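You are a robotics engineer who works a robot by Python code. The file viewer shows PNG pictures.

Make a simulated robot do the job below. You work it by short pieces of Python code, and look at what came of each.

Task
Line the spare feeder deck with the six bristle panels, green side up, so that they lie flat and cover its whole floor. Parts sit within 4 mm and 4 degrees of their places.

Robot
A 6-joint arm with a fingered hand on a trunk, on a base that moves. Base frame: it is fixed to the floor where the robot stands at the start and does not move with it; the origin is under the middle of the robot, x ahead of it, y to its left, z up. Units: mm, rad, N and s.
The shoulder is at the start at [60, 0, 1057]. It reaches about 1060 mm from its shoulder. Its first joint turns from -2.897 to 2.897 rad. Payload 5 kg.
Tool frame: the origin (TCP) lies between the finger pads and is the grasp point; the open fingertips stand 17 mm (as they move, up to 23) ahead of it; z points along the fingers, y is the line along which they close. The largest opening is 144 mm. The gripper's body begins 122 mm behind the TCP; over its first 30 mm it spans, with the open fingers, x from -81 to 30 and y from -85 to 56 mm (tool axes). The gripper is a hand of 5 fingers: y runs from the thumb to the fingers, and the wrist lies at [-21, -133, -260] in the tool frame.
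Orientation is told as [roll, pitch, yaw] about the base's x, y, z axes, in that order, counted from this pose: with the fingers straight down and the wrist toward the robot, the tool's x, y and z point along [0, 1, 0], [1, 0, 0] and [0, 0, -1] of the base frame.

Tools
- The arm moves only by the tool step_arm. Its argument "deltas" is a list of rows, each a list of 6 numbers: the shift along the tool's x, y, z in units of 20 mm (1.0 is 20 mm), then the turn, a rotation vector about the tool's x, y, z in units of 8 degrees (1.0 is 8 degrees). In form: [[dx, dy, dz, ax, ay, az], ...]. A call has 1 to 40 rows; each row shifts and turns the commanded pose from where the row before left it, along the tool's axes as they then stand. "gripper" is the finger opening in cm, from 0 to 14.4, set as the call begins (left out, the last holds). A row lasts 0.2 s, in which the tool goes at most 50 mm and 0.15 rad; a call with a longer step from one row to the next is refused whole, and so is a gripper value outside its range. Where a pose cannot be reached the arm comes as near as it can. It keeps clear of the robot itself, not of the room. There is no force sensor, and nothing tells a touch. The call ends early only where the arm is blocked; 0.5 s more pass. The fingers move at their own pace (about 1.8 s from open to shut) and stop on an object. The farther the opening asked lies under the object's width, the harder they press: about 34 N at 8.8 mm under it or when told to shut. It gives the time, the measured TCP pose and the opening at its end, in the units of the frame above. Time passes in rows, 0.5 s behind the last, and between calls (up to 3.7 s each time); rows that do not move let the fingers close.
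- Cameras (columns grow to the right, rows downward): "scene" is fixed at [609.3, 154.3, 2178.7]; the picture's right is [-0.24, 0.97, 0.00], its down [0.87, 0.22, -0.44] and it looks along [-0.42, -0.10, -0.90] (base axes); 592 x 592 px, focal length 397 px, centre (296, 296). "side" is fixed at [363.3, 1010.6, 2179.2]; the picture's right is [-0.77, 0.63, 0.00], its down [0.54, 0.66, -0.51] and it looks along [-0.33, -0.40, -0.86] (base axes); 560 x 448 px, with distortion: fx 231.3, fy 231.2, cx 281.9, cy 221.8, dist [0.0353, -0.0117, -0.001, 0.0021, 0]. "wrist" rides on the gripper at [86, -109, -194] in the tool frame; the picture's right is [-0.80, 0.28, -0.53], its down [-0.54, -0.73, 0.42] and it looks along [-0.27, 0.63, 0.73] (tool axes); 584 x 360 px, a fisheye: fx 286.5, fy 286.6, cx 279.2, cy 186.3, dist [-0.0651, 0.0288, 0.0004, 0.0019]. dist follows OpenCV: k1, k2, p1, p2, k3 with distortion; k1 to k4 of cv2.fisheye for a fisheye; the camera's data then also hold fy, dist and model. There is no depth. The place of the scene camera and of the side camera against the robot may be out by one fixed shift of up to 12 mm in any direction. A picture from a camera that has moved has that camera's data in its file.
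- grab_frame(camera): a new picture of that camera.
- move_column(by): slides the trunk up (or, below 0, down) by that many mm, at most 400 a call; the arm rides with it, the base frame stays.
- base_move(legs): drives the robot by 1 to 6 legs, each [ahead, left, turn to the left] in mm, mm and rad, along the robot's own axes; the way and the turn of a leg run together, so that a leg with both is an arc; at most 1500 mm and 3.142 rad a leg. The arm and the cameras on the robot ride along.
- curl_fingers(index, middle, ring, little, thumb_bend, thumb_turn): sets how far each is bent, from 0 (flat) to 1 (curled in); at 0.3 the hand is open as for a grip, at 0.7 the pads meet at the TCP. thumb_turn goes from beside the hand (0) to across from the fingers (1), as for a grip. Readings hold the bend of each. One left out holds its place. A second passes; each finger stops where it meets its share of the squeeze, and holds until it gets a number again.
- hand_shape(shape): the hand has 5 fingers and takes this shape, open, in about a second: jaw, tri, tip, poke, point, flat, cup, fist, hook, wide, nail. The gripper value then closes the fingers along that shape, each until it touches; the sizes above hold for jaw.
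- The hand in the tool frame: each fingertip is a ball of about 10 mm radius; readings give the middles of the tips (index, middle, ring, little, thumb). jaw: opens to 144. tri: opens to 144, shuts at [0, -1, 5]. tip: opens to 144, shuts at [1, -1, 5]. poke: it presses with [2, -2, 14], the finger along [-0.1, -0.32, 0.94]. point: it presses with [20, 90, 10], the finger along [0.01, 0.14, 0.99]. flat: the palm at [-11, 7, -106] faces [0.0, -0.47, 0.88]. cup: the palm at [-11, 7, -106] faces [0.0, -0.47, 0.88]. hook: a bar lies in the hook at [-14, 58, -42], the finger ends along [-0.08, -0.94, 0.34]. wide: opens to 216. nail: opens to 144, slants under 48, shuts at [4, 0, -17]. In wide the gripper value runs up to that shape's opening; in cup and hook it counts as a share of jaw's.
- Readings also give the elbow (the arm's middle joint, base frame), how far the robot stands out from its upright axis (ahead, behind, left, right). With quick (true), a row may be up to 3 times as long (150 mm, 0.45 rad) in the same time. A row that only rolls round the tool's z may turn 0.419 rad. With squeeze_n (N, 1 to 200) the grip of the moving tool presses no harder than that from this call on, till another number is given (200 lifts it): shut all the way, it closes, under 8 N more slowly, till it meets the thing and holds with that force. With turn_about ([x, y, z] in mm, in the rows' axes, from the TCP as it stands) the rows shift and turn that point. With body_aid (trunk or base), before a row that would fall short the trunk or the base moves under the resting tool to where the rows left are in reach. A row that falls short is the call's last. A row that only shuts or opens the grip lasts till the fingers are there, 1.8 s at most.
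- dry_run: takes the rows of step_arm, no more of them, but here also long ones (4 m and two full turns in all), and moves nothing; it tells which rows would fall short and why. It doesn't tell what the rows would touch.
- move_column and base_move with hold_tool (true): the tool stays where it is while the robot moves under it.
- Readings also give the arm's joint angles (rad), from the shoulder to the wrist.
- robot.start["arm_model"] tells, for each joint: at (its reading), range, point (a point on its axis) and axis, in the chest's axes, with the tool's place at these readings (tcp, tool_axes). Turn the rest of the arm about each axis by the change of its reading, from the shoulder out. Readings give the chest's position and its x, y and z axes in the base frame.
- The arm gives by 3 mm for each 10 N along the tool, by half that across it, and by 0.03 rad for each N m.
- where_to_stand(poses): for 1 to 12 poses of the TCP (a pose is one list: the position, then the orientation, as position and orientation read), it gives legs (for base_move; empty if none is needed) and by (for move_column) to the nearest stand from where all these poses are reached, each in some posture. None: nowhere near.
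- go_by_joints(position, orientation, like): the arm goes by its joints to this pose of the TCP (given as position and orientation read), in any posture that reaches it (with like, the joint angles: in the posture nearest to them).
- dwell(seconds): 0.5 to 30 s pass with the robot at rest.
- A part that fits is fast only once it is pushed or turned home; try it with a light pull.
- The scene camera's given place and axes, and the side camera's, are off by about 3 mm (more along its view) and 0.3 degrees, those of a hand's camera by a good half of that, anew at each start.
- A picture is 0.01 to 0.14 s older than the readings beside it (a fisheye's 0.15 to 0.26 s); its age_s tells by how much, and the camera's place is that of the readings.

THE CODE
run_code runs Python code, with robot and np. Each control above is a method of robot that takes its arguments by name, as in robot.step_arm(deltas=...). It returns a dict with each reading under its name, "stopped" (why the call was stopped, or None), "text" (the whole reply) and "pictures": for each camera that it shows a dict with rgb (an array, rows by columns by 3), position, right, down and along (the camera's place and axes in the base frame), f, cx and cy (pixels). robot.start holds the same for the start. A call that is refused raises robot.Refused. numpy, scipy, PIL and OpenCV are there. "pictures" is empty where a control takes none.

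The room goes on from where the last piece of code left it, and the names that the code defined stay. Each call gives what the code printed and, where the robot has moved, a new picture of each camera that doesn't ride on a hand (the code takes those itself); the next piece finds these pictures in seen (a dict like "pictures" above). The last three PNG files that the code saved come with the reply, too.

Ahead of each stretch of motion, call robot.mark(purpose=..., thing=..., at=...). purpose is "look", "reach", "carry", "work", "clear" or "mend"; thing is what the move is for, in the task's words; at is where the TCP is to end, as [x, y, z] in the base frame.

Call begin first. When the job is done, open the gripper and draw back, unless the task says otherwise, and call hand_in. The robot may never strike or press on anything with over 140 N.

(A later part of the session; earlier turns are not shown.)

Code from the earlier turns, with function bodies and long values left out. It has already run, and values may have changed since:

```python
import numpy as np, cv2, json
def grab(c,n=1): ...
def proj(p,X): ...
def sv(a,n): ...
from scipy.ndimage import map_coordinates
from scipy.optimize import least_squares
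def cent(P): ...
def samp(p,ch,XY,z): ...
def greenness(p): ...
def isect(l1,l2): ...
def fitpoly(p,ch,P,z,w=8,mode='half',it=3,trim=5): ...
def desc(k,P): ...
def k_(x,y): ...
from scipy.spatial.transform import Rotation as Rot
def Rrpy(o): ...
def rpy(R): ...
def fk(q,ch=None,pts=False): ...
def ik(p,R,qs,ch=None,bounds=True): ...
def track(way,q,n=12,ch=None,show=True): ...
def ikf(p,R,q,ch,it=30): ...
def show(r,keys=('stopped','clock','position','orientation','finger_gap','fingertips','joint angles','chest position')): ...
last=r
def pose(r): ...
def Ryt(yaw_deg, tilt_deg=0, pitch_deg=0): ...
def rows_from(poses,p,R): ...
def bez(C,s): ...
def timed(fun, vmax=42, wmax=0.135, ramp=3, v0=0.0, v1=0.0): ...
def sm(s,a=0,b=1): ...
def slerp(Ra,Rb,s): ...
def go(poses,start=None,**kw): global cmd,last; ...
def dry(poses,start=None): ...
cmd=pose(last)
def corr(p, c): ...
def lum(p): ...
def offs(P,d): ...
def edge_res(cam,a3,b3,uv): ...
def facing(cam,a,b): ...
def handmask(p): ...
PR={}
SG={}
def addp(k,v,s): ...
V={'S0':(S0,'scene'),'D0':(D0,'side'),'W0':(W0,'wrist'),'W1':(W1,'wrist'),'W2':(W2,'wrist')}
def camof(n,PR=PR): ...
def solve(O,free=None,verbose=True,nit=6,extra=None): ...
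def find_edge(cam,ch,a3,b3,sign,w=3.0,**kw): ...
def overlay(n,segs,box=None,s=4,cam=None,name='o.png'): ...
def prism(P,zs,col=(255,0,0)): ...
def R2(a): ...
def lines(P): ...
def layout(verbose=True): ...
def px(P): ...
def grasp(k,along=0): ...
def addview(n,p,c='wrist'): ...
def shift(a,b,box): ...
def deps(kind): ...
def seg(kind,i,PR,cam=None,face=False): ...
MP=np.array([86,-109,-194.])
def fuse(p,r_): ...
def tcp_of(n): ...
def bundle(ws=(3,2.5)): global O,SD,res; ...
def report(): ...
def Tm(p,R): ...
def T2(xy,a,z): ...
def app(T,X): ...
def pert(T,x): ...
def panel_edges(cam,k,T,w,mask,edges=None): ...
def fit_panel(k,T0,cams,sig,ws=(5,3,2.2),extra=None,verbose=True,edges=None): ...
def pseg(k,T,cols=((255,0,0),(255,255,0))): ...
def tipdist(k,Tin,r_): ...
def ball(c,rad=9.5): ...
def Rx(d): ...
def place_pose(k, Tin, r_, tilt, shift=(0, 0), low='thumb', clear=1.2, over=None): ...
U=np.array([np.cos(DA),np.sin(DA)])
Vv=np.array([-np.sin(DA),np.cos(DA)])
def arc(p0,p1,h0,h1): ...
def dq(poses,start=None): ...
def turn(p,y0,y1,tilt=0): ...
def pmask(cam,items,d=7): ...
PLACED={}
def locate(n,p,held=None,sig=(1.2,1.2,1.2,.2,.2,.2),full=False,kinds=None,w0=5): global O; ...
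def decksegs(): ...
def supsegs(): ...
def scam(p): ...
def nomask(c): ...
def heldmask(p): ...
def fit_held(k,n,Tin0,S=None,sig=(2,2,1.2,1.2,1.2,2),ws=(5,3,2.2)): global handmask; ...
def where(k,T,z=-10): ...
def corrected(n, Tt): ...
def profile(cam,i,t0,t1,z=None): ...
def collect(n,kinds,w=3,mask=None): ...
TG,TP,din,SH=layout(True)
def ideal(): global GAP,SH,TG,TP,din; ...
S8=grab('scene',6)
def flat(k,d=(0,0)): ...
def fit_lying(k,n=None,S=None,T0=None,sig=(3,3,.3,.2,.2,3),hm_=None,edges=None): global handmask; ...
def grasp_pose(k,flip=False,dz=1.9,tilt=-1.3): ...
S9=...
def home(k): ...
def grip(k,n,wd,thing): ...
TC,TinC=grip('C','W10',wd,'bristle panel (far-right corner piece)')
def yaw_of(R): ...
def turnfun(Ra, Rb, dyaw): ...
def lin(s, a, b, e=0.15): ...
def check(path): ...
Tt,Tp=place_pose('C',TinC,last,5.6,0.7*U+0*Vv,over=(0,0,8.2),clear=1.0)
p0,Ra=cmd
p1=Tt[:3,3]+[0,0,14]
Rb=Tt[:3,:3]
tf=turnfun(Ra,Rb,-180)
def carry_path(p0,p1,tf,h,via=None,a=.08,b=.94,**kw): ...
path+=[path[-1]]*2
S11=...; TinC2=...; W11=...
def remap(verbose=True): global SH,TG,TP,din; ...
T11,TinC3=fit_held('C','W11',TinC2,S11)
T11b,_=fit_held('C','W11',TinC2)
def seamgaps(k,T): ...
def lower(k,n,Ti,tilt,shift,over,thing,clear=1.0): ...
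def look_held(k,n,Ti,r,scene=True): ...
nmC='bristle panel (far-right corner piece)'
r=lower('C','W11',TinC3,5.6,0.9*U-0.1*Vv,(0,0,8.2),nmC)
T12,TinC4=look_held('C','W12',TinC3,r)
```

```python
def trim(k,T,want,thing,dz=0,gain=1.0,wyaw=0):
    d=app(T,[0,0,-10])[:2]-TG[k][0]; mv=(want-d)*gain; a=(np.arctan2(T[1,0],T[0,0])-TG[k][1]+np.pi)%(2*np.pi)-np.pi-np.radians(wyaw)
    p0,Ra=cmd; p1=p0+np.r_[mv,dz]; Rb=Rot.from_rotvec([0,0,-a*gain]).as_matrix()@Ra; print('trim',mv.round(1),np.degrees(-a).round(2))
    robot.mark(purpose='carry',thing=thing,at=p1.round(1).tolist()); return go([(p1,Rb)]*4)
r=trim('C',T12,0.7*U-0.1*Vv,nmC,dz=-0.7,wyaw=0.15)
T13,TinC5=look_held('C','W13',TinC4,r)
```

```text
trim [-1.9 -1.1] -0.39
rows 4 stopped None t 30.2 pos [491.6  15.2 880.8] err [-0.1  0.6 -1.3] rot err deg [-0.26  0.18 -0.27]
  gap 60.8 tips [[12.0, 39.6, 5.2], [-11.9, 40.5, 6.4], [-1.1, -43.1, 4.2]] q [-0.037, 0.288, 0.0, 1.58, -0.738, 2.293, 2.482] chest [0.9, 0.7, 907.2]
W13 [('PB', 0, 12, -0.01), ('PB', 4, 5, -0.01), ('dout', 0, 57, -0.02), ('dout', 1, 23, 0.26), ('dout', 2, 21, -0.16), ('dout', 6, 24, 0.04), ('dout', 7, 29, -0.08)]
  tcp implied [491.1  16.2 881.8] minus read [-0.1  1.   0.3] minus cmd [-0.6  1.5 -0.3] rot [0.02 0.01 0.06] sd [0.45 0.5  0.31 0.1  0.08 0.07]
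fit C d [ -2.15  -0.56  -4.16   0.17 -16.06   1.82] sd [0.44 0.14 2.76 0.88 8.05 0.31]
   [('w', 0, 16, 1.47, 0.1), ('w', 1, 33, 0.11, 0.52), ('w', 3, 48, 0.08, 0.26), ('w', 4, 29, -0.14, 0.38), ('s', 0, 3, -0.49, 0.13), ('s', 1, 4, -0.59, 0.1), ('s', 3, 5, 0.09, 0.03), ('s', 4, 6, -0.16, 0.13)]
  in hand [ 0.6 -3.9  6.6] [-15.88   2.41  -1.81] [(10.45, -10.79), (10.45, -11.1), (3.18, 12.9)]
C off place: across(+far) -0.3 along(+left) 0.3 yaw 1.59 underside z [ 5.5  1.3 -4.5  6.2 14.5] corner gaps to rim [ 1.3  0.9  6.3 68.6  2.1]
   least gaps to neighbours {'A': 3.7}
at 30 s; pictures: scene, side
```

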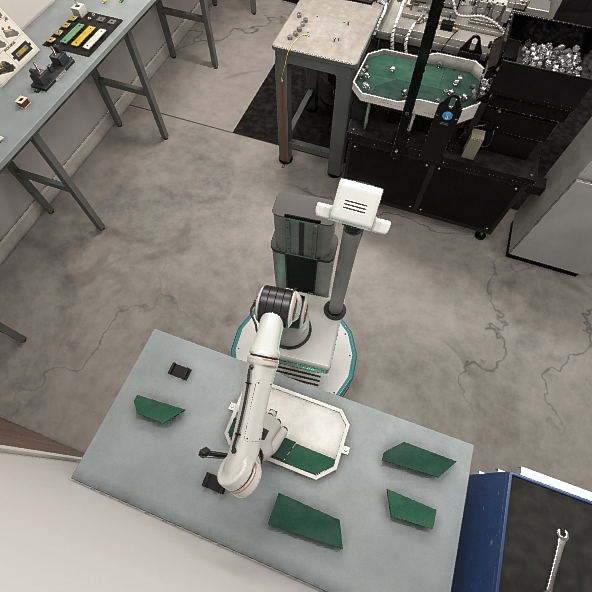

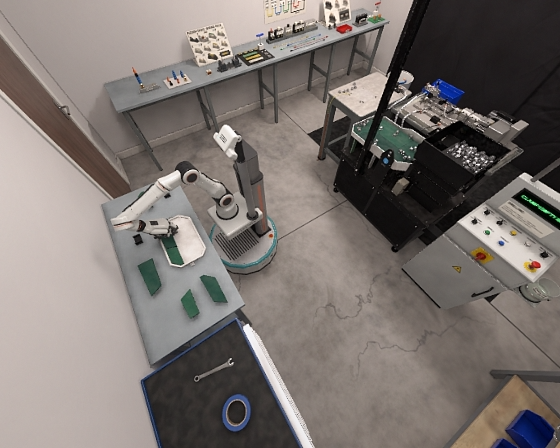

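```python
W13=V['W13'][0]
a=cv2.resize(V['W12'][0]['img'][130:345,110:340],None,fx=3.2,fy=3.2,interpolation=cv2.INTER_CUBIC); b=cv2.resize(W13['img'][130:345,110:340],None,fx=3.2,fy=3.2,interpolation=cv2.INTER_CUBIC)
sv(np.hstack([a,b])*1.3,'w.png')
PLACED['C']=flat('C'); Tf=fit_lying('C','W13',W13['S'],T0=flat('C'),sig=(3,3,5,5,5,3)); Tf2=fit_lying('C','W13',W13['S'],T0=flat('C'))
overlay('W13',decksegs()+pseg('C',Tf),(110,130,340,345),5)
overlay(None,decksegs()+pseg('C',Tf)+pseg('A',PLACED['A']),(218,410,338,480),10,cam=scam(W13['S']),name='o2.png')
```

```text
fit C d [ -0.6    0.89   1.46   0.72 -16.24   1.8 ] sd [0.95 0.36 1.23 1.26 7.34 0.37]
   [('w', 0, 16, 0.55, 0.14), ('w', 3, 49, 0.07, 0.25), ('w', 4, 25, -0.01, 0.99), ('s', 0, 3, -0.51, 0.14), ('s', 1, 4, -0.09, 0.1), ('s', 3, 5, -0.2, 0.07), ('s', 4, 6, -0.5, 0.18)]
C off place: across(+far) -2.1 along(+left) -1.3 yaw 1.74 underside z [  1.7  -4.5 -11.    5.6  15.5] corner gaps to rim [ 1.3  2.7  9.3 70.3  0.6]
fit C d [-1.23 -0.57  6.71  0.76 -4.44  1.5 ] sd [0.48 0.16 3.06 0.91 4.74 0.25]
   [('w', 0, 10, 1.89, 0.09), ('w', 1, 33, 0.67, 0.47), ('w', 3, 49, 0.2, 0.28), ('w', 4, 28, -0.1, 0.29), ('s', 0, 3, -0.49, 0.12), ('s', 1, 4, -0.62, 0.12), ('s', 3, 5, 0.11, 0.02), ('s', 4, 6, -0.15, 0.07)]
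C off place: across(+far) 0.4 along(+left) 0.5 yaw 1.48 underside z [ 7.7  5.8  2.3  6.7 11.4] corner gaps to rim [ 1.1  0.2  4.7 67.8  2.3]
at 30 s; pictures: w.png, o.png, o2.png
```

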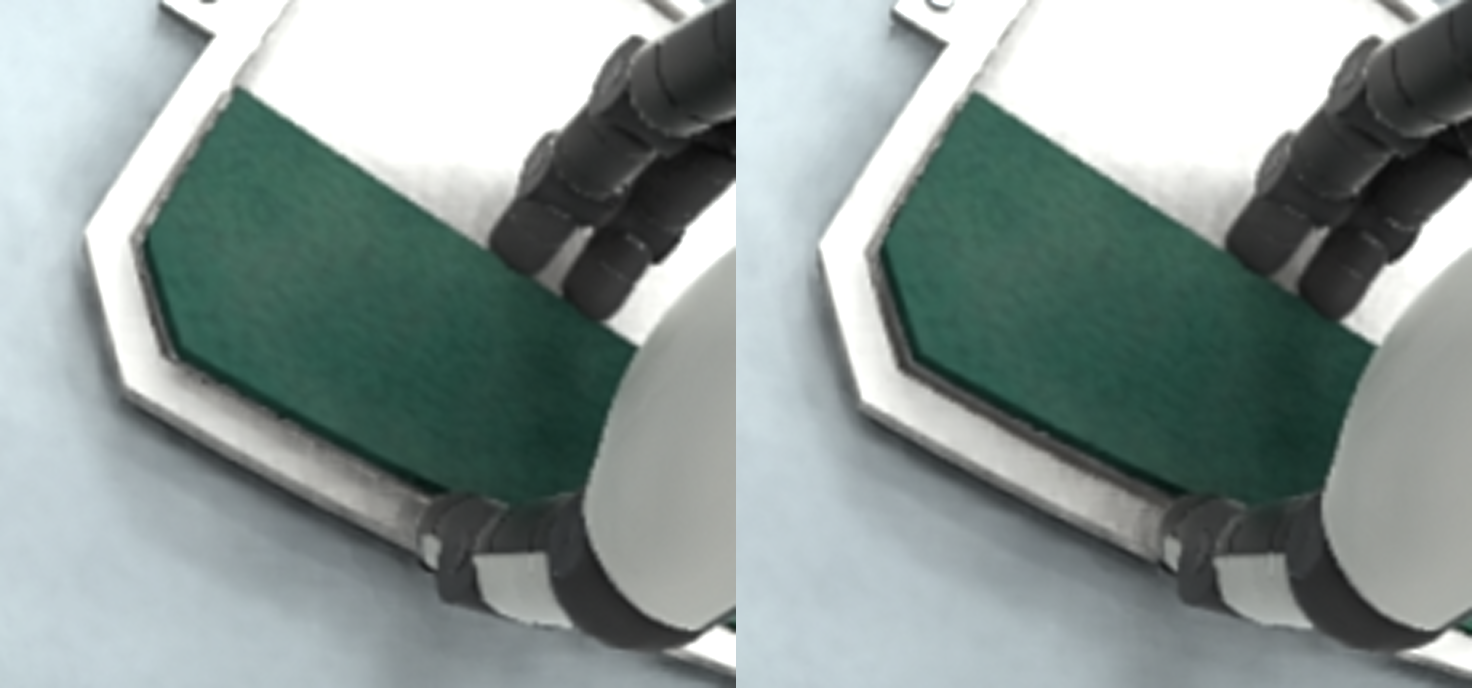

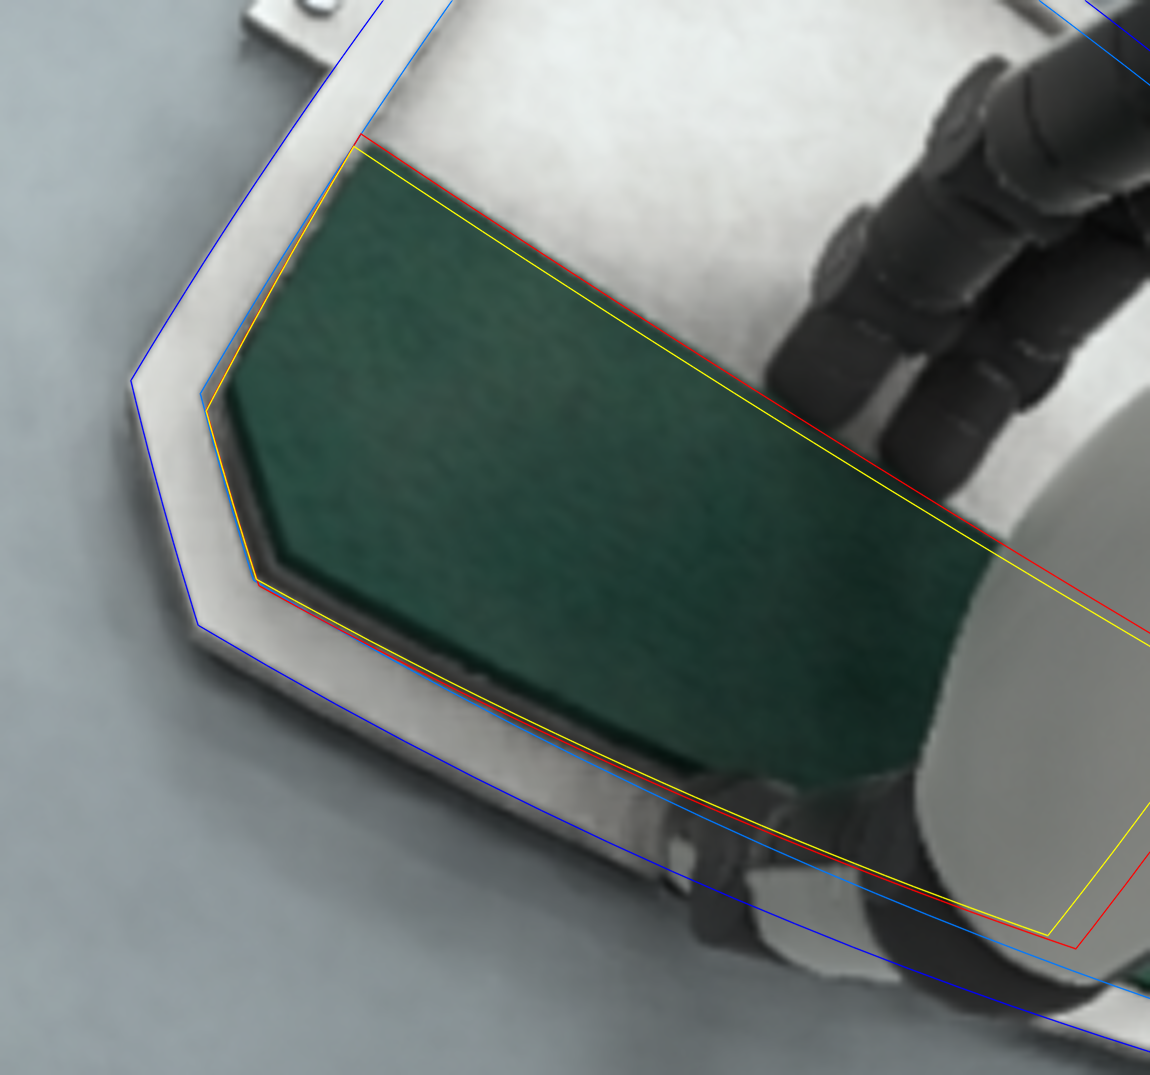

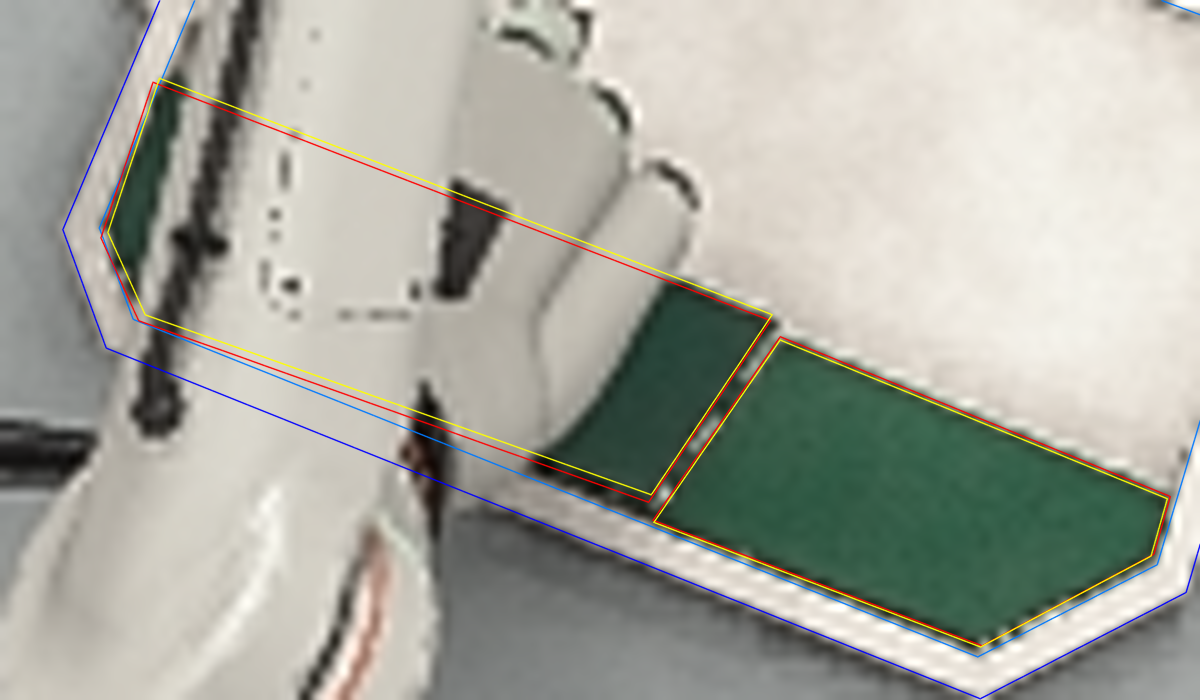

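```python
def chroma(p):
    I=p['img']; return 200*(I[...,1]-I[...,0])/(I[...,1]+I[...,0]+12)
def panel_edges(cam,k,T,w,mask,edges=None):
    P=SH[k]; out=[]; Gc=greenness(cam); Rr=cam['img'][...,0]; cl=app(np.linalg.inv(T),cam['position']); wr=cam.get('model')=='fisheye'
    for i in range(len(P)):
        if edges is not None and i not in edges: continue
        a,b=P[i],P[(i+1)%len(P)]; e=b-a; f=np.array([e[1],-e[0]])@(cl[:2]-a)>0
        if f and wr:
            m3=app(T,np.r_[(a+b)/2,-7])
            if (m3-cam['position'])@cam['along']<20: continue
            side=abs(edge_res(cam,app(T,np.r_[a,0]),app(T,np.r_[b,0]),proj(cam,m3))[0])
            z=0 if side>2.5 else -2.0; wt=.5
        else: z=-PR['tg'][0] if f else 0; wt=.4 if f else 1
        a,b=np.r_[a,z],np.r_[b,z]; uv=find_edge(cam,Gc,app(T,a),app(T,b),1,w,minc=5 if wr else 7,mask=mask)
        if len(uv)>=3: out.append((cam,i,a,b,uv,wt))
    return out
def fit_panel(k,T0,cams,sig,ws=(4,2.5,2),extra=None,verbose=True,edges=None):
    x=np.zeros(6); masks=[handmask(c)|c.get('mask',np.zeros(c['img'].shape[:2],np.uint8)) for c in cams]
    for w in ws:
        E=[]
        for c,m in zip(cams,masks): E+=panel_edges(c,k,pert(T0,x),w if c.get('model')=='fisheye' else min(w,2.2),m,edges)
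        def f(x,parts=False):
            T=pert(T0,x); rs=[edge_res(c,app(T,a),app(T,b),uv) for c,i,a,b,uv,wt in E]
            if parts: return rs
            rs=[q/(1+(q/.5)**2)**.25*e[5]/.25/np.sqrt(max(1,len(q)/6)) for q,e in zip(rs,E)]
            return np.concatenate(rs+[x/np.array(sig)])
        r=least_squares(f,x); x=r.x
    sd=np.sqrt(np.diag(np.linalg.inv(r.jac.T@r.jac)))
    if verbose:
        print('fit',k,'d',x.round(2),'sd',sd.round(2)); print('  ',[(('w' if e[0].get('model')=='fisheye' else 's'),e[1],len(q),float(np.median(q).round(2)),float(q.std().round(2))) for e,q in zip(E,f(x,True))])
    return pert(T0,x)
del PLACED['C']
for n,S in (('W10',None),('W11',S11),('W12',V['W12'][0]['S']),('W13',W13['S'])):
    T,Ti=fit_held('C',n,TinC3,S,sig=(2,2,.8,.8,.8,2),ws=(3,2.5,2))
    if n!='W10': where('C',T); seamgaps('C',T)
T13,TinC5=T,Ti
overlay('W13',decksegs()+pseg('C',T13),(110,130,340,345),5)
```

```text
fit C d [-1.01 -0.23  0.99 -0.03 -1.61  1.06] sd [0.38 0.11 0.69 0.45 0.46 0.27]
   [('w', 0, 17, -0.06, 0.09), ('w', 1, 34, 0.27, 0.16), ('w', 3, 59, 0.05, 0.27), ('w', 4, 26, -0.01, 0.09)]
  in hand [ 1.2 -2.8  1.5] [-1.6   0.19 -1.06] [(10.41, -5.84), (9.44, -5.61), (7.02, -2.32)]
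fit C d [-0.82 -0.09  0.18 -0.02 -1.89  0.26] sd [0.27 0.1  0.55 0.39 0.45 0.19]
   [('w', 0, 17, -0.04, 0.19), ('w', 1, 32, 0.51, 0.14), ('w', 3, 59, 0.07, 0.3), ('w', 4, 26, 0.05, 0.1), ('s', 0, 6, -0.11, 0.15), ('s', 1, 4, -0.35, 0.06), ('s', 3, 5, -0.01, 0.08), ('s', 4, 6, -0.27, 0.17)]
  in hand [ 1.3 -2.7  2.3] [-1.88  0.23 -0.25] [(10.08, -5.25), (10.07, -4.51), (7.53, -1.1)]
C off place: across(+far) -2.8 along(+left) 1.0 yaw -0.79 underside z [23.1 24.1 22.7 18.8 20.2] corner gaps to rim [ 3.4  5.8  4.2 66.5  4.1]
   least gaps to neighbours {'A': 1.7}
fit C d [-0.46 -0.12 -0.1  -0.21 -1.57  0.59] sd [0.27 0.1  0.55 0.39 0.46 0.19]
   [('w', 0, 17, -0.1, 0.23), ('w', 1, 35, 0.76, 0.12), ('w', 3, 59, 0.05, 0.24), ('w', 4, 26, 0.04, 0.13), ('s', 0, 7, -0.15, 0.12), ('s', 1, 3, -0.41, 0.05), ('s', 3, 5, 0.02, 0.05), ('s', 4, 6, -0.05, 0.1)]
  in hand [ 1.3 -2.3  2.6] [-1.58 -0.   -0.58] [(9.82, -4.69), (9.66, -4.05), (8.09, -0.62)]
C off place: across(+far) 2.7 along(+left) 1.3 yaw 0.64 underside z [10.8 12.1 11.6  7.1  7.3] corner gaps to rim [ 1.  -0.8  1.  63.7  3.5]
   least gaps to neighbours {'A': 1.3}
fit C d [-0.47 -0.79  0.27  0.06 -1.05  1.4 ] sd [0.27 0.1  0.56 0.39 0.45 0.19]
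   [('w', 0, 17, -0.29, 0.29), ('w', 1, 33, 0.58, 0.41), ('w', 3, 59, 0.01, 0.25), ('w', 4, 26, 0.04, 0.08), ('s', 0, 5, -0.1, 0.17), ('s', 1, 4, -0.42, 0.14), ('s', 3, 5, -0.04, 0.02), ('s', 4, 6, -0.07, 0.09)]
  in hand [ 0.7 -2.2  2.2] [-1.03  0.21 -1.4 ] [(9.85, -3.49), (10.43, -4.58), (6.99, -1.6)]
C off place: across(+far) 0.3 along(+left) 0.5 yaw 0.91 underside z [10.8 12.2 10.9  5.7  6.8] corner gaps to rim [ 2.   1.3  3.8 66.6  2.6]
   least gaps to neighbours {'A': 2.9}
at 30 s; pictures: o.png
```

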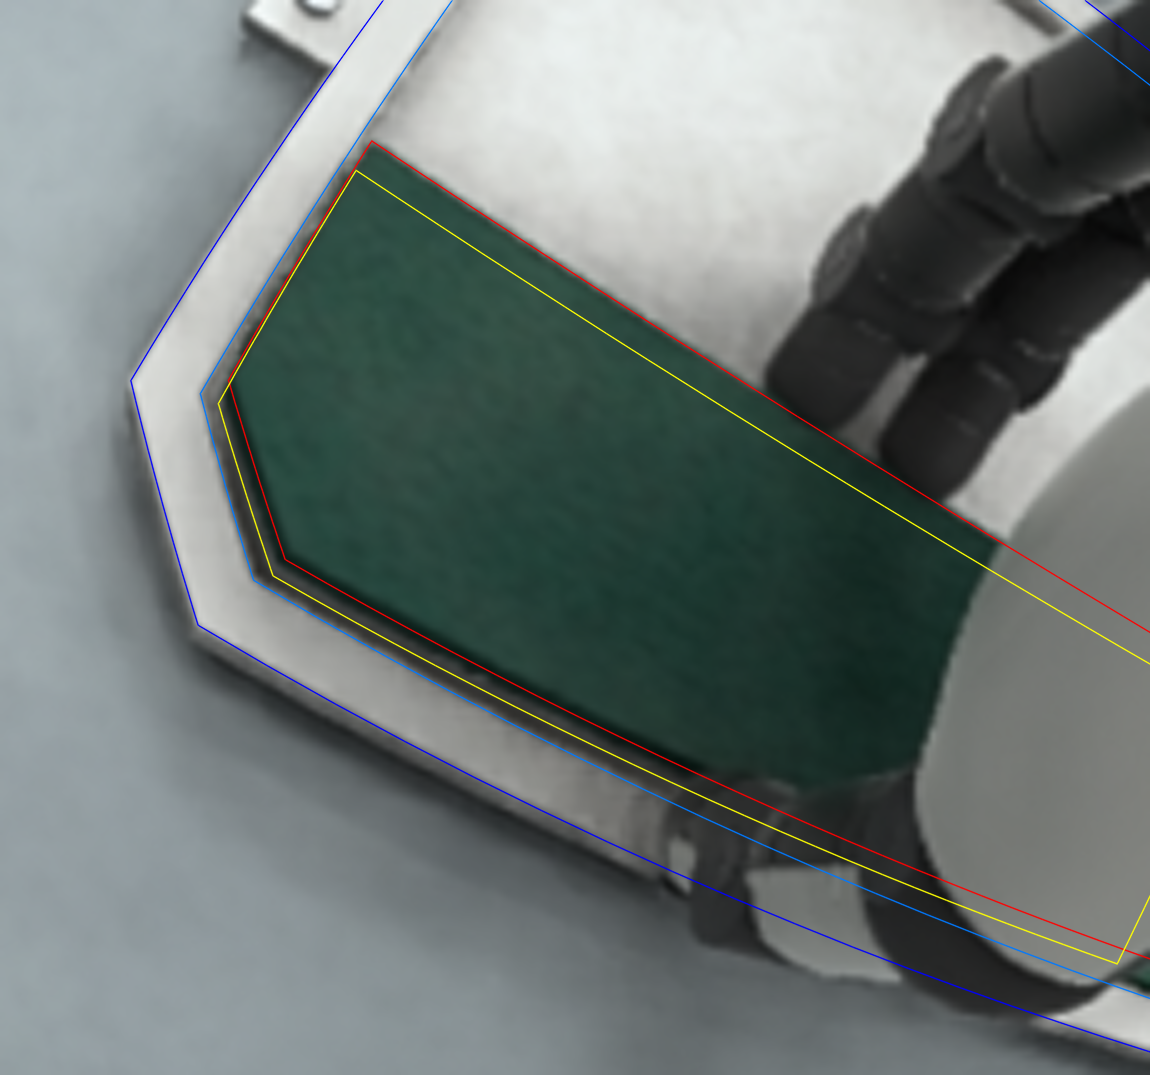

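```python
import inspect
def panel_edges(cam,k,T,w,mask,edges=None):
    P=SH[k]; out=[]; Gc=greenness(cam); cl=app(np.linalg.inv(T),cam['position']); wr=cam.get('model')=='fisheye'
    for i in range(len(P)):
        if edges is not None and i not in edges: continue
        a,b=P[i],P[(i+1)%len(P)]; e=b-a; f=np.array([e[1],-e[0]])@(cl[:2]-a)>0
        z=((-3.0 if wr else -PR['tg'][0]) if f else 0); wt=.4 if f else 1
        a,b=np.r_[a,z],np.r_[b,z]; uv=find_edge(cam,Gc,app(T,a),app(T,b),1,w,minc=5 if wr else 7,mask=mask)
        if len(uv)>=3: out.append((cam,i,a,b,uv,wt))
    return out
def release(k,n,gap,thing):
    robot.mark(purpose='clear',thing=thing,at=cmd[0].round(1).tolist())
    r=go([cmd]*3,gripper=gap)
    Wn=fuse(grab('wrist',8),r); Sn=grab('scene',6); Wn['S']=Sn; PLACED[k]=flat(k)
    locate(n,Wn,sig=(1,1,1,.15,.15,.15))
    fit_lying(k,n,Sn,sig=(3,3,3,3,3,3)); PLACED[k]=fit_lying(k,n,Sn); seamgaps(k,PLACED[k])
    overlay(n,decksegs()+sum([pseg(j,T,((255,0,0),)) for j,T in PLACED.items()],[]),(100,90,340,345),4.5)
release('C','W14',7.5,nmC)
```

```text
rows 3 stopped None t 31.9 pos [491.6  15.2 881.1] err [-0.1  0.6 -1. ] rot err deg [-0.26  0.18 -0.27]
  gap 74.4 tips [[13.2, 47.0, 5.8], [-11.1, 47.1, 6.2], [0.2, -49.2, 4.4]] q [-0.038, 0.288, 0.0, 1.58, -0.738, 2.293, 2.48] chest [0.9, 0.6, 907.3]
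W14 [('PB', 0, 12, 0.0), ('PB', 4, 9, 0.13), ('dout', 0, 57, -0.02), ('dout', 1, 23, 0.23), ('dout', 2, 20, -0.13), ('dout', 6, 24, 0.02), ('dout', 7, 29, -0.05)]
  tcp implied [491.1  16.2 882.2] minus read [-0.1  1.1  0.4] minus cmd [-0.6  1.6  0.1] rot [ 0.   -0.01  0.08] sd [0.43 0.5  0.3  0.1  0.08 0.07]
fit C d [ 0.09 -0.42  4.98 -0.42  1.85  0.42] sd [0.29 0.12 0.97 0.49 0.87 0.19]
   [('w', 0, 16, -0.05, 0.08), ('w', 1, 38, -0.08, 0.09), ('w', 3, 59, -0.01, 0.17), ('w', 4, 26, -0.02, 0.12), ('s', 0, 4, 0.02, 0.12), ('s', 1, 4, -0.26, 0.15), ('s', 3, 5, -0.09, 0.05), ('s', 4, 6, 0.09, 0.14)]
C off place: across(+far) 0.2 along(+left) 0.5 yaw 0.42 underside z [4.4 5.2 7.  5.2 2.8] corner gaps to rim [ 2.4  1.9  3.1 66.   2.9]
fit C d [ 1.34 -0.34  0.54  0.03 -0.14  0.35] sd [0.18 0.09 0.27 0.19 0.19 0.15]
   [('w', 0, 16, 0.01, 0.11), ('w', 1, 38, 0.19, 0.16), ('w', 3, 59, 0.31, 0.37), ('w', 4, 26, -0.06, 0.12), ('s', 0, 4, 0.34, 0.13), ('s', 1, 4, 0.02, 0.14), ('s', 3, 5, -0.3, 0.05), ('s', 4, 6, 0.21, 0.13)]
C off place: across(+far) -1.4 along(+left) 0.2 yaw 0.35 underside z [0.6 0.5 0.4 0.5 0.7] corner gaps to rim [ 2.9  3.5  4.6 67.4  2.6]
   least gaps to neighbours {'A': 3.2}
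at 32 s; pictures: scene, side, o.png
```

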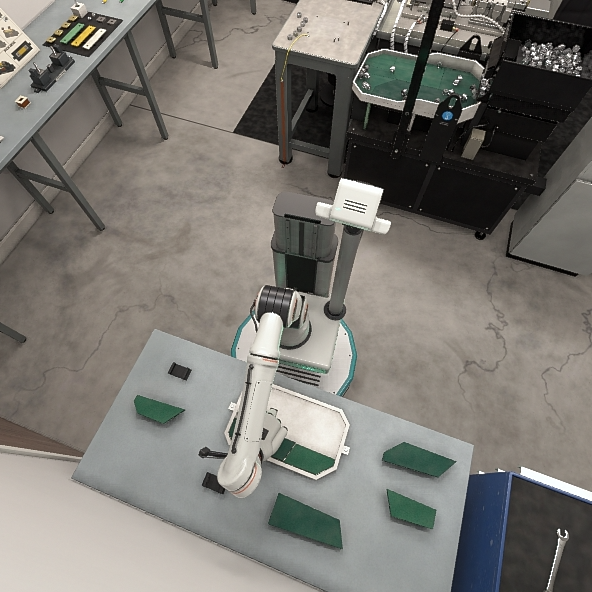

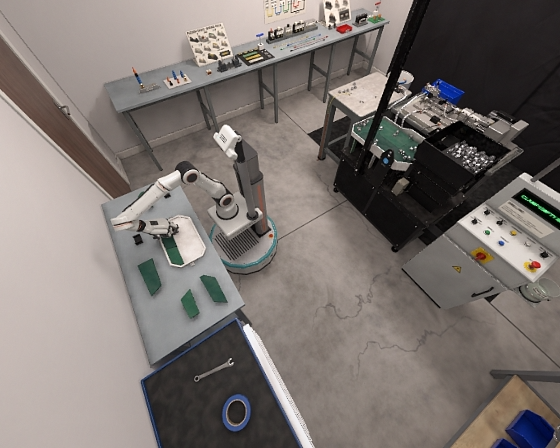

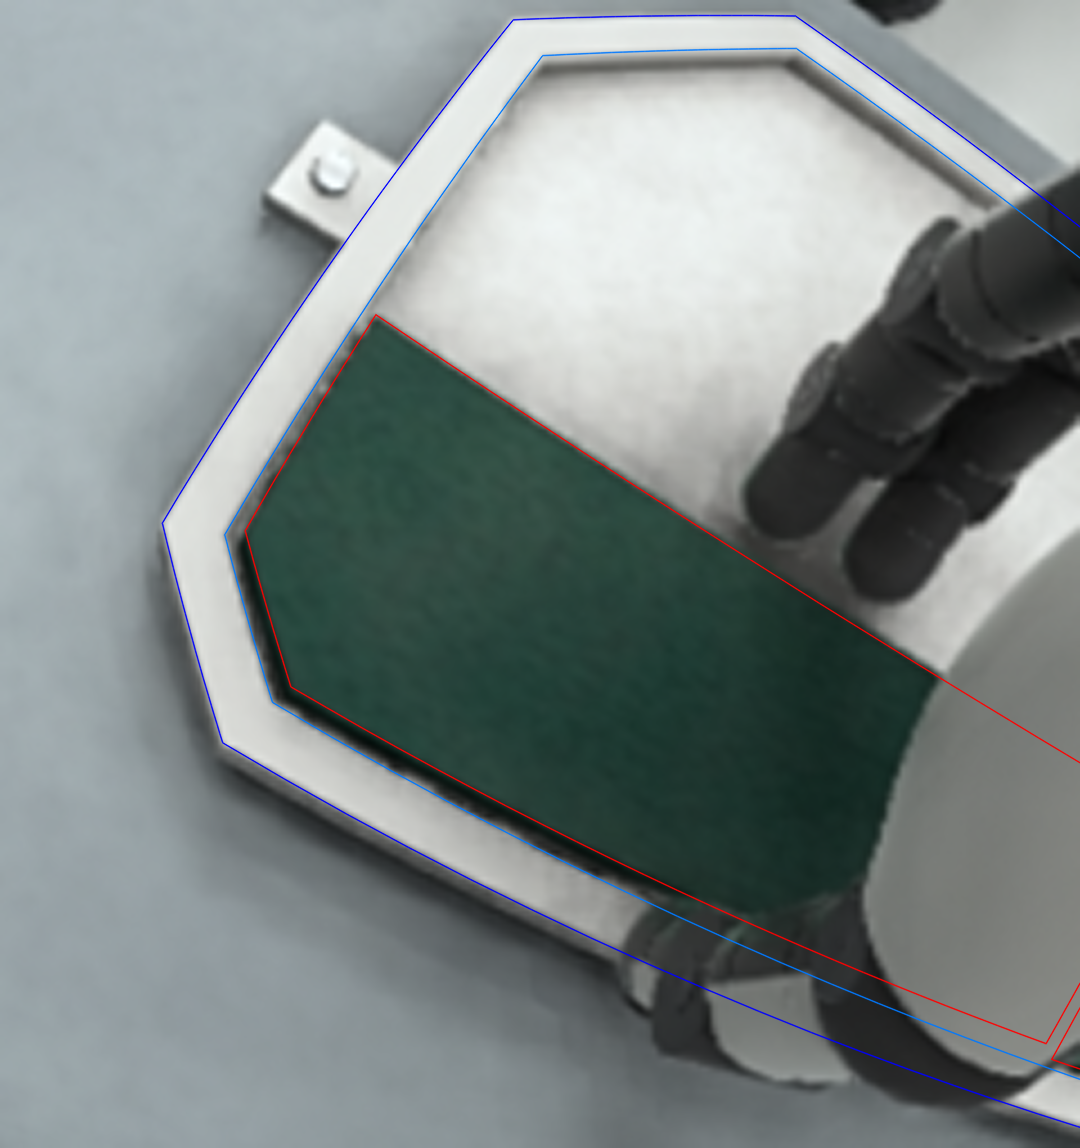

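```python
W14=V['W14'][0]
fit_lying('A','W8',S8,T0=flat('A'),sig=(3,3,4,3,3,3)); 
fit_lying('A','W8',None,T0=flat('A'),sig=(3,3,4,.3,.3,3)); 
fit_lying('C','W14',None,T0=flat('C'),sig=(3,3,6,6,6,3)); 
fit_lying('C','W14',W14['S'],T0=flat('C'),sig=(3,3,6,.2,.2,3)); 
fit_lying('C',None,W14['S'],T0=flat('C'),sig=(3,3,.3,.2,.2,3)); 
sv(cv2.resize(W14['img'][150:320,140:270],None,fx=7,fy=7,interpolation=cv2.INTER_CUBIC)*1.5,'w.png')
overlay('W14',decksegs()+pseg('A',PLACED['A']),(310,270,430,360),10)
sv(cv2.resize(W14['S']['img'][410:480,218:338],None,fx=11,fy=11,interpolation=cv2.INTER_CUBIC),'s.png')
```

```text
fit A d [-0.06  1.07  1.25  0.02 -1.45  0.45] sd [0.39 0.17 0.67 0.6  0.91 0.38]
   [('w', 0, 8, 0.05, 0.09), ('w', 1, 41, 0.71, 0.68), ('w', 3, 25, -0.0, 0.1), ('w', 4, 29, 0.04, 0.1), ('s', 0, 4, -0.25, 0.02), ('s', 1, 7, 0.0, 0.06), ('s', 4, 8, -0.21, 0.08)]
A off place: across(+far) 0.1 along(+left) 1.1 yaw 0.45 underside z [1.2 0.8 0.3 1.8 2.1] corner gaps to rim [ 1.6  1.8 64.8  2.   1.8]
fit A d [-1.06  1.45  3.36  0.03 -0.05  0.65] sd [0.78 0.25 1.1  0.28 0.29 0.29]
   [('w', 0, 8, -0.12, 0.09), ('w', 1, 42, 0.67, 0.67), ('w', 3, 25, -0.0, 0.07), ('w', 4, 29, 0.03, 0.08)]
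A off place: across(+far) -1.2 along(+left) 1.3 yaw 0.65 underside z [3.4 3.4 3.3 3.3 3.4] corner gaps to rim [ 1.4  1.6 65.9  3.   2.6]
fit C d [ 0.9  -0.46  2.84 -0.53  0.49  0.56] sd [0.99 0.16 3.11 0.81 2.39 0.34]
   [('w', 0, 16, -0.08, 0.09), ('w', 1, 38, 0.03, 0.13), ('w', 3, 59, -0.02, 0.15), ('w', 4, 26, 0.01, 0.1)]
C off place: across(+far) -0.9 along(+left) 0.5 yaw 0.55 underside z [1.9 2.3 4.  3.7 1.6] corner gaps to rim [ 3.   2.7  4.4 67.3  2.8]
fit C d [ 0.28 -0.46  3.47 -0.09  0.08  0.54] sd [0.28 0.09 0.6  0.19 0.2  0.14]
   [('w', 0, 16, -0.25, 0.09), ('w', 1, 38, -0.46, 0.09), ('w', 3, 59, -0.1, 0.25), ('w', 4, 26, 0.02, 0.11), ('s', 0, 4, 0.08, 0.12), ('s', 1, 4, -0.18, 0.13), ('s', 3, 5, -0.16, 0.05), ('s', 4, 6, 0.1, 0.11)]
C off place: across(+far) -0.3 along(+left) 0.4 yaw 0.54 underside z [3.3 3.4 3.7 3.6 3.3] corner gaps to rim [ 2.6  2.2  3.8 66.7  2.7]
fit C d [ 0.51  0.59 -0.    0.   -0.    0.35] sd [0.46 0.38 0.3  0.2  0.2  0.31]
   [('s', 0, 4, 0.0, 0.12), ('s', 1, 4, -0.25, 0.15), ('s', 3, 5, -0.01, 0.07), ('s', 4, 6, -0.01, 0.12)]
C off place: across(+far) -0.4 along(+left) -0.6 yaw 0.35 underside z [ 0.  0. -0. -0.  0.] corner gaps to rim [ 2.1  2.3  3.6 66.5  1.8]
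at 32 s; pictures: w.png, o.png, s.png
```

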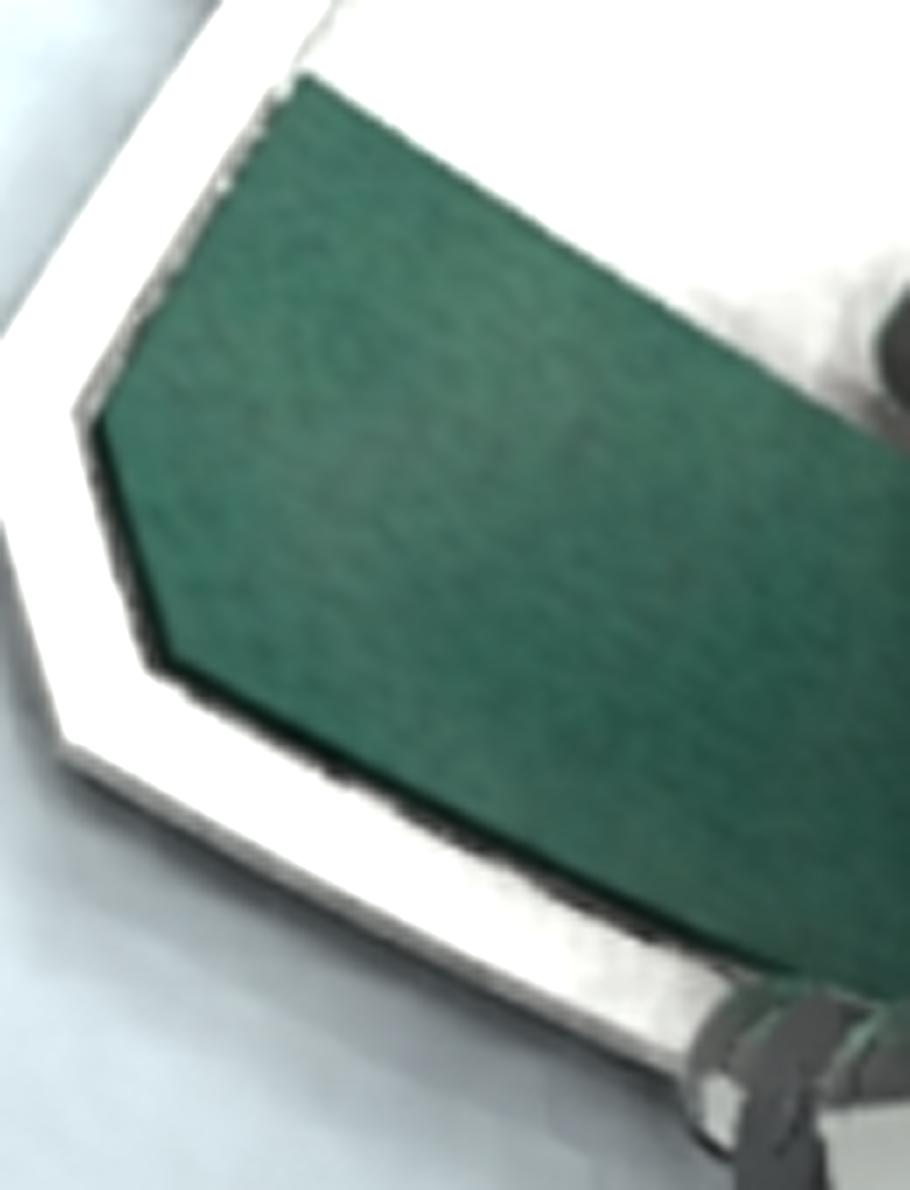

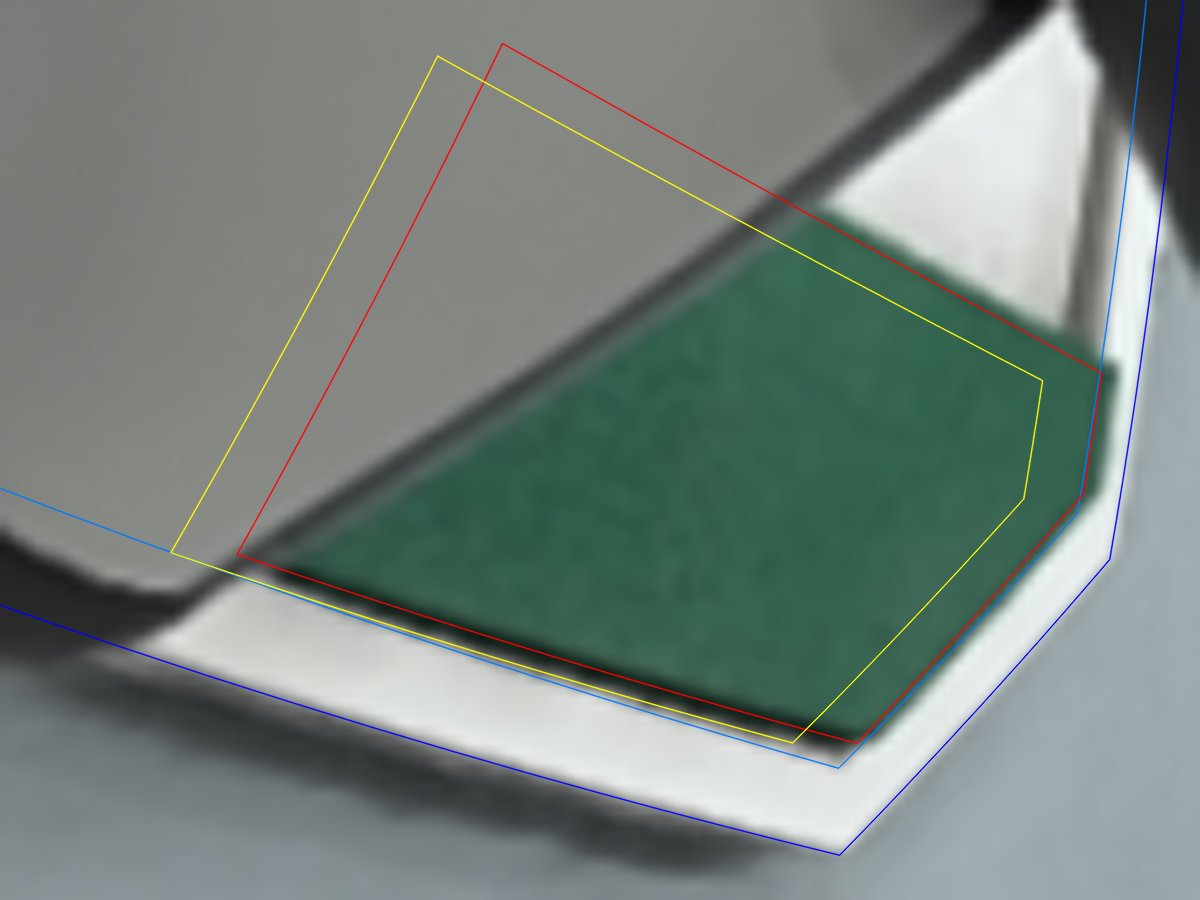

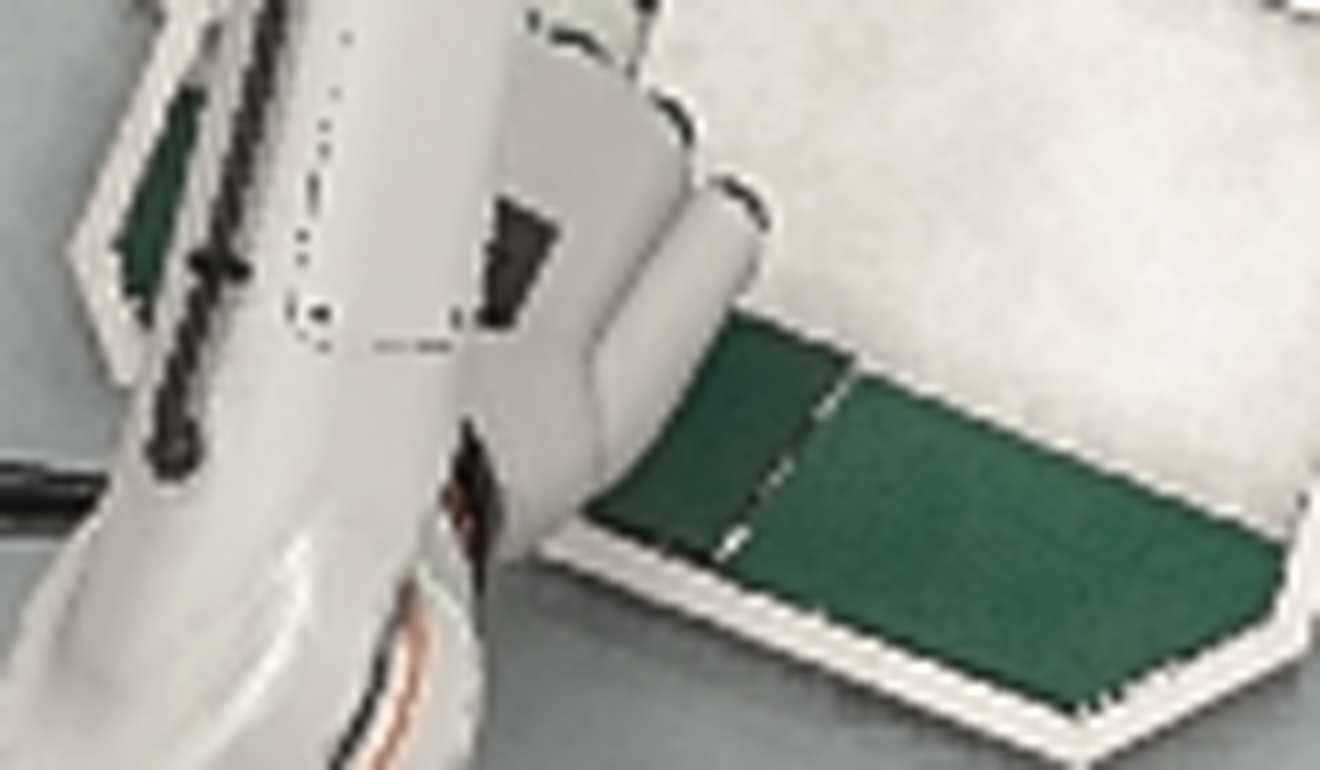

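```python
print('      ',' '.join('%3d'%x for x in np.arange(-3,26)))
for nm,i,t0,t1 in [('W14',7,.3,.7),('W14',6,.85,.95),('W14',0,.08,.35),('W11',7,.3,.7),('W11',6,.85,.95),('W14',4,.3,.45),('W9',2,.1,.6)]: print(nm,'e%d'%i,profile(camof(nm),i,t0,t1))
def sideprof(n,k,i,t0,t1,T=None):
    cam=camof(n); T=home(k) if T is None else T; P=SH[k]; a,b=P[i],P[(i+1)%len(P)]; zs=np.arange(3,-17,-1.)
    out=[]
    for ch in (0,1):
        v=np.mean([map_coordinates(cam['img'][...,ch],proj(cam,app(T,np.c_[np.tile(a+(b-a)*t,(len(zs),1)),zs]))[:,::-1].T,order=1) for t in np.linspace(t0,t1,80)],0); out.append(' '.join('%3d'%x for x in v))
    print(n,k,i,'\n   R',out[0],'\n   G',out[1])
print('    ',' '.join('%3d'%x for x in np.arange(3,-17,-1)))
sideprof('W8','D',0,.05,.3); sideprof('W8','D',0,.35,.5); sideprof('W8','F',0,.7,.95); sideprof('W8','F',1,.2,.8); sideprof('W4','B',0,.05,.3); sideprof('W1','A',1,.3,.7); sideprof('W2','C',1,.3,.7); sideprof('W10','D',1,.2,.8)
```

```text
-3  -2  -1   0   1   2   3   4   5   6   7   8   9  10  11  12  13  14  15  16  17  18  19  20  21  22  23  24  25
W14 e7 148 149 159 184 217 230 230 229 228 228 228 229 226 215 195 167 138 114 105 119 147 168 178 186 196 204 209 213 218  tan 0.75
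W14 e6 140 146 161 183 204 218 224 224 224 224 224 222 214 198 175 150 127 110  97  88  86  94 116 144 167 180 187 190 193  tan 1.21
W14 e0 144 139 146 185 224 234 233 232 232 232 231 232 231 216 184 163 168 177 186 195 204 210 215 219 223 226 228 230 231  tan 0.12
W11 e7 144 146 160 186 209 222 225 224 223 223 223 224 221 210 187 156 121  99  98 121 151 168 176 183 190 197 203 209 215  tan 0.70
W11 e6 135 140 154 175 196 210 216 217 217 217 217 215 208 191 167 141 120 105  94  87  87 100 125 151 169 178 183 186 189  tan 1.13
W14 e4 109 120 131 144 158 168 174 181 188 192 195 197 195 188 180 170 155 140 127 116 108 105 107 116 137 167 194 209 214  tan 1.58
W9 e2  61  47  47 125 204 211 211 211 211 212 212 213 213 215 209 182 177 184 191 196 199 201 204 207 208 210 210 211 212  tan -0.03
       3   2   1   0  -1  -2  -3  -4  -5  -6  -7  -8  -9 -10 -11 -12 -13 -14 -15 -16
W8 D 0 
   R  51  50  46  38  31  28  27  28  31  45  70  94 104  99  82  60  44  40  44  49 
   G  85  84  79  70  61  57  55  53  54  62  82 102 110 104  87  64  48  45  49  54
W8 D 0 
   R  50  48  43  35  29  26  26  27  32  46  70  93 102  95  74  44  23  22  33  41 
   G  82  80  75  66  58  54  53  52  53  63  82 101 108 100  78  48  26  26  36  45
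W8 F 0 
   R  64  63  61  54  44  38  37  38  42  52  71  93 107 109 101  87  73  65  63  64 
   G 111 111 107  99  87  78  74  72  72  77  90 107 117 116 107  93  79  71  69  71
W8 F 1 
   R  58  55  49  41  33  28  27  28  33  41  53  67  77  81  77  68  58  51  47  47 
   G 104 100  92  80  69  61  56  54  55  60  69  79  87  88  83  74  63  56  53  52
W4 B 0 
   R  54  54  51  43  34  29  28  29  30  36  53  77  93  95  86  72  60  53  52  53 
   G  97  97  92  82  70  63  61  59  58  59  70  89 102 101  91  77  65  59  57  59
W1 A 1 
   R  57  56  53  48  41  35  34  36  43  57  77  95 104 101  87  65  43  26  19  19 
   G 104 103  99  91  82  74  70  68  71  81  96 110 115 110  94  71  47  30  22  22
W2 C 1 
   R  50  49  44  37  31  28  27  29  35  49  70  90  99  95  78  54  33  19  14  13 
   G  81  80  74  67  59  55  52  52  55  65  82  99 106 100  82  57  35  21  16  15
W10 D 1 
   R  57  54  46  35  26  21  20  21  25  35  50  65  74  76  70  60  51  47  46  48 
   G  88  84  75  63  51  44  41  40  41  48  60  73  81  81  74  65  56  51  51  53
at 32 s; pictures: none, as the robot has not moved
```

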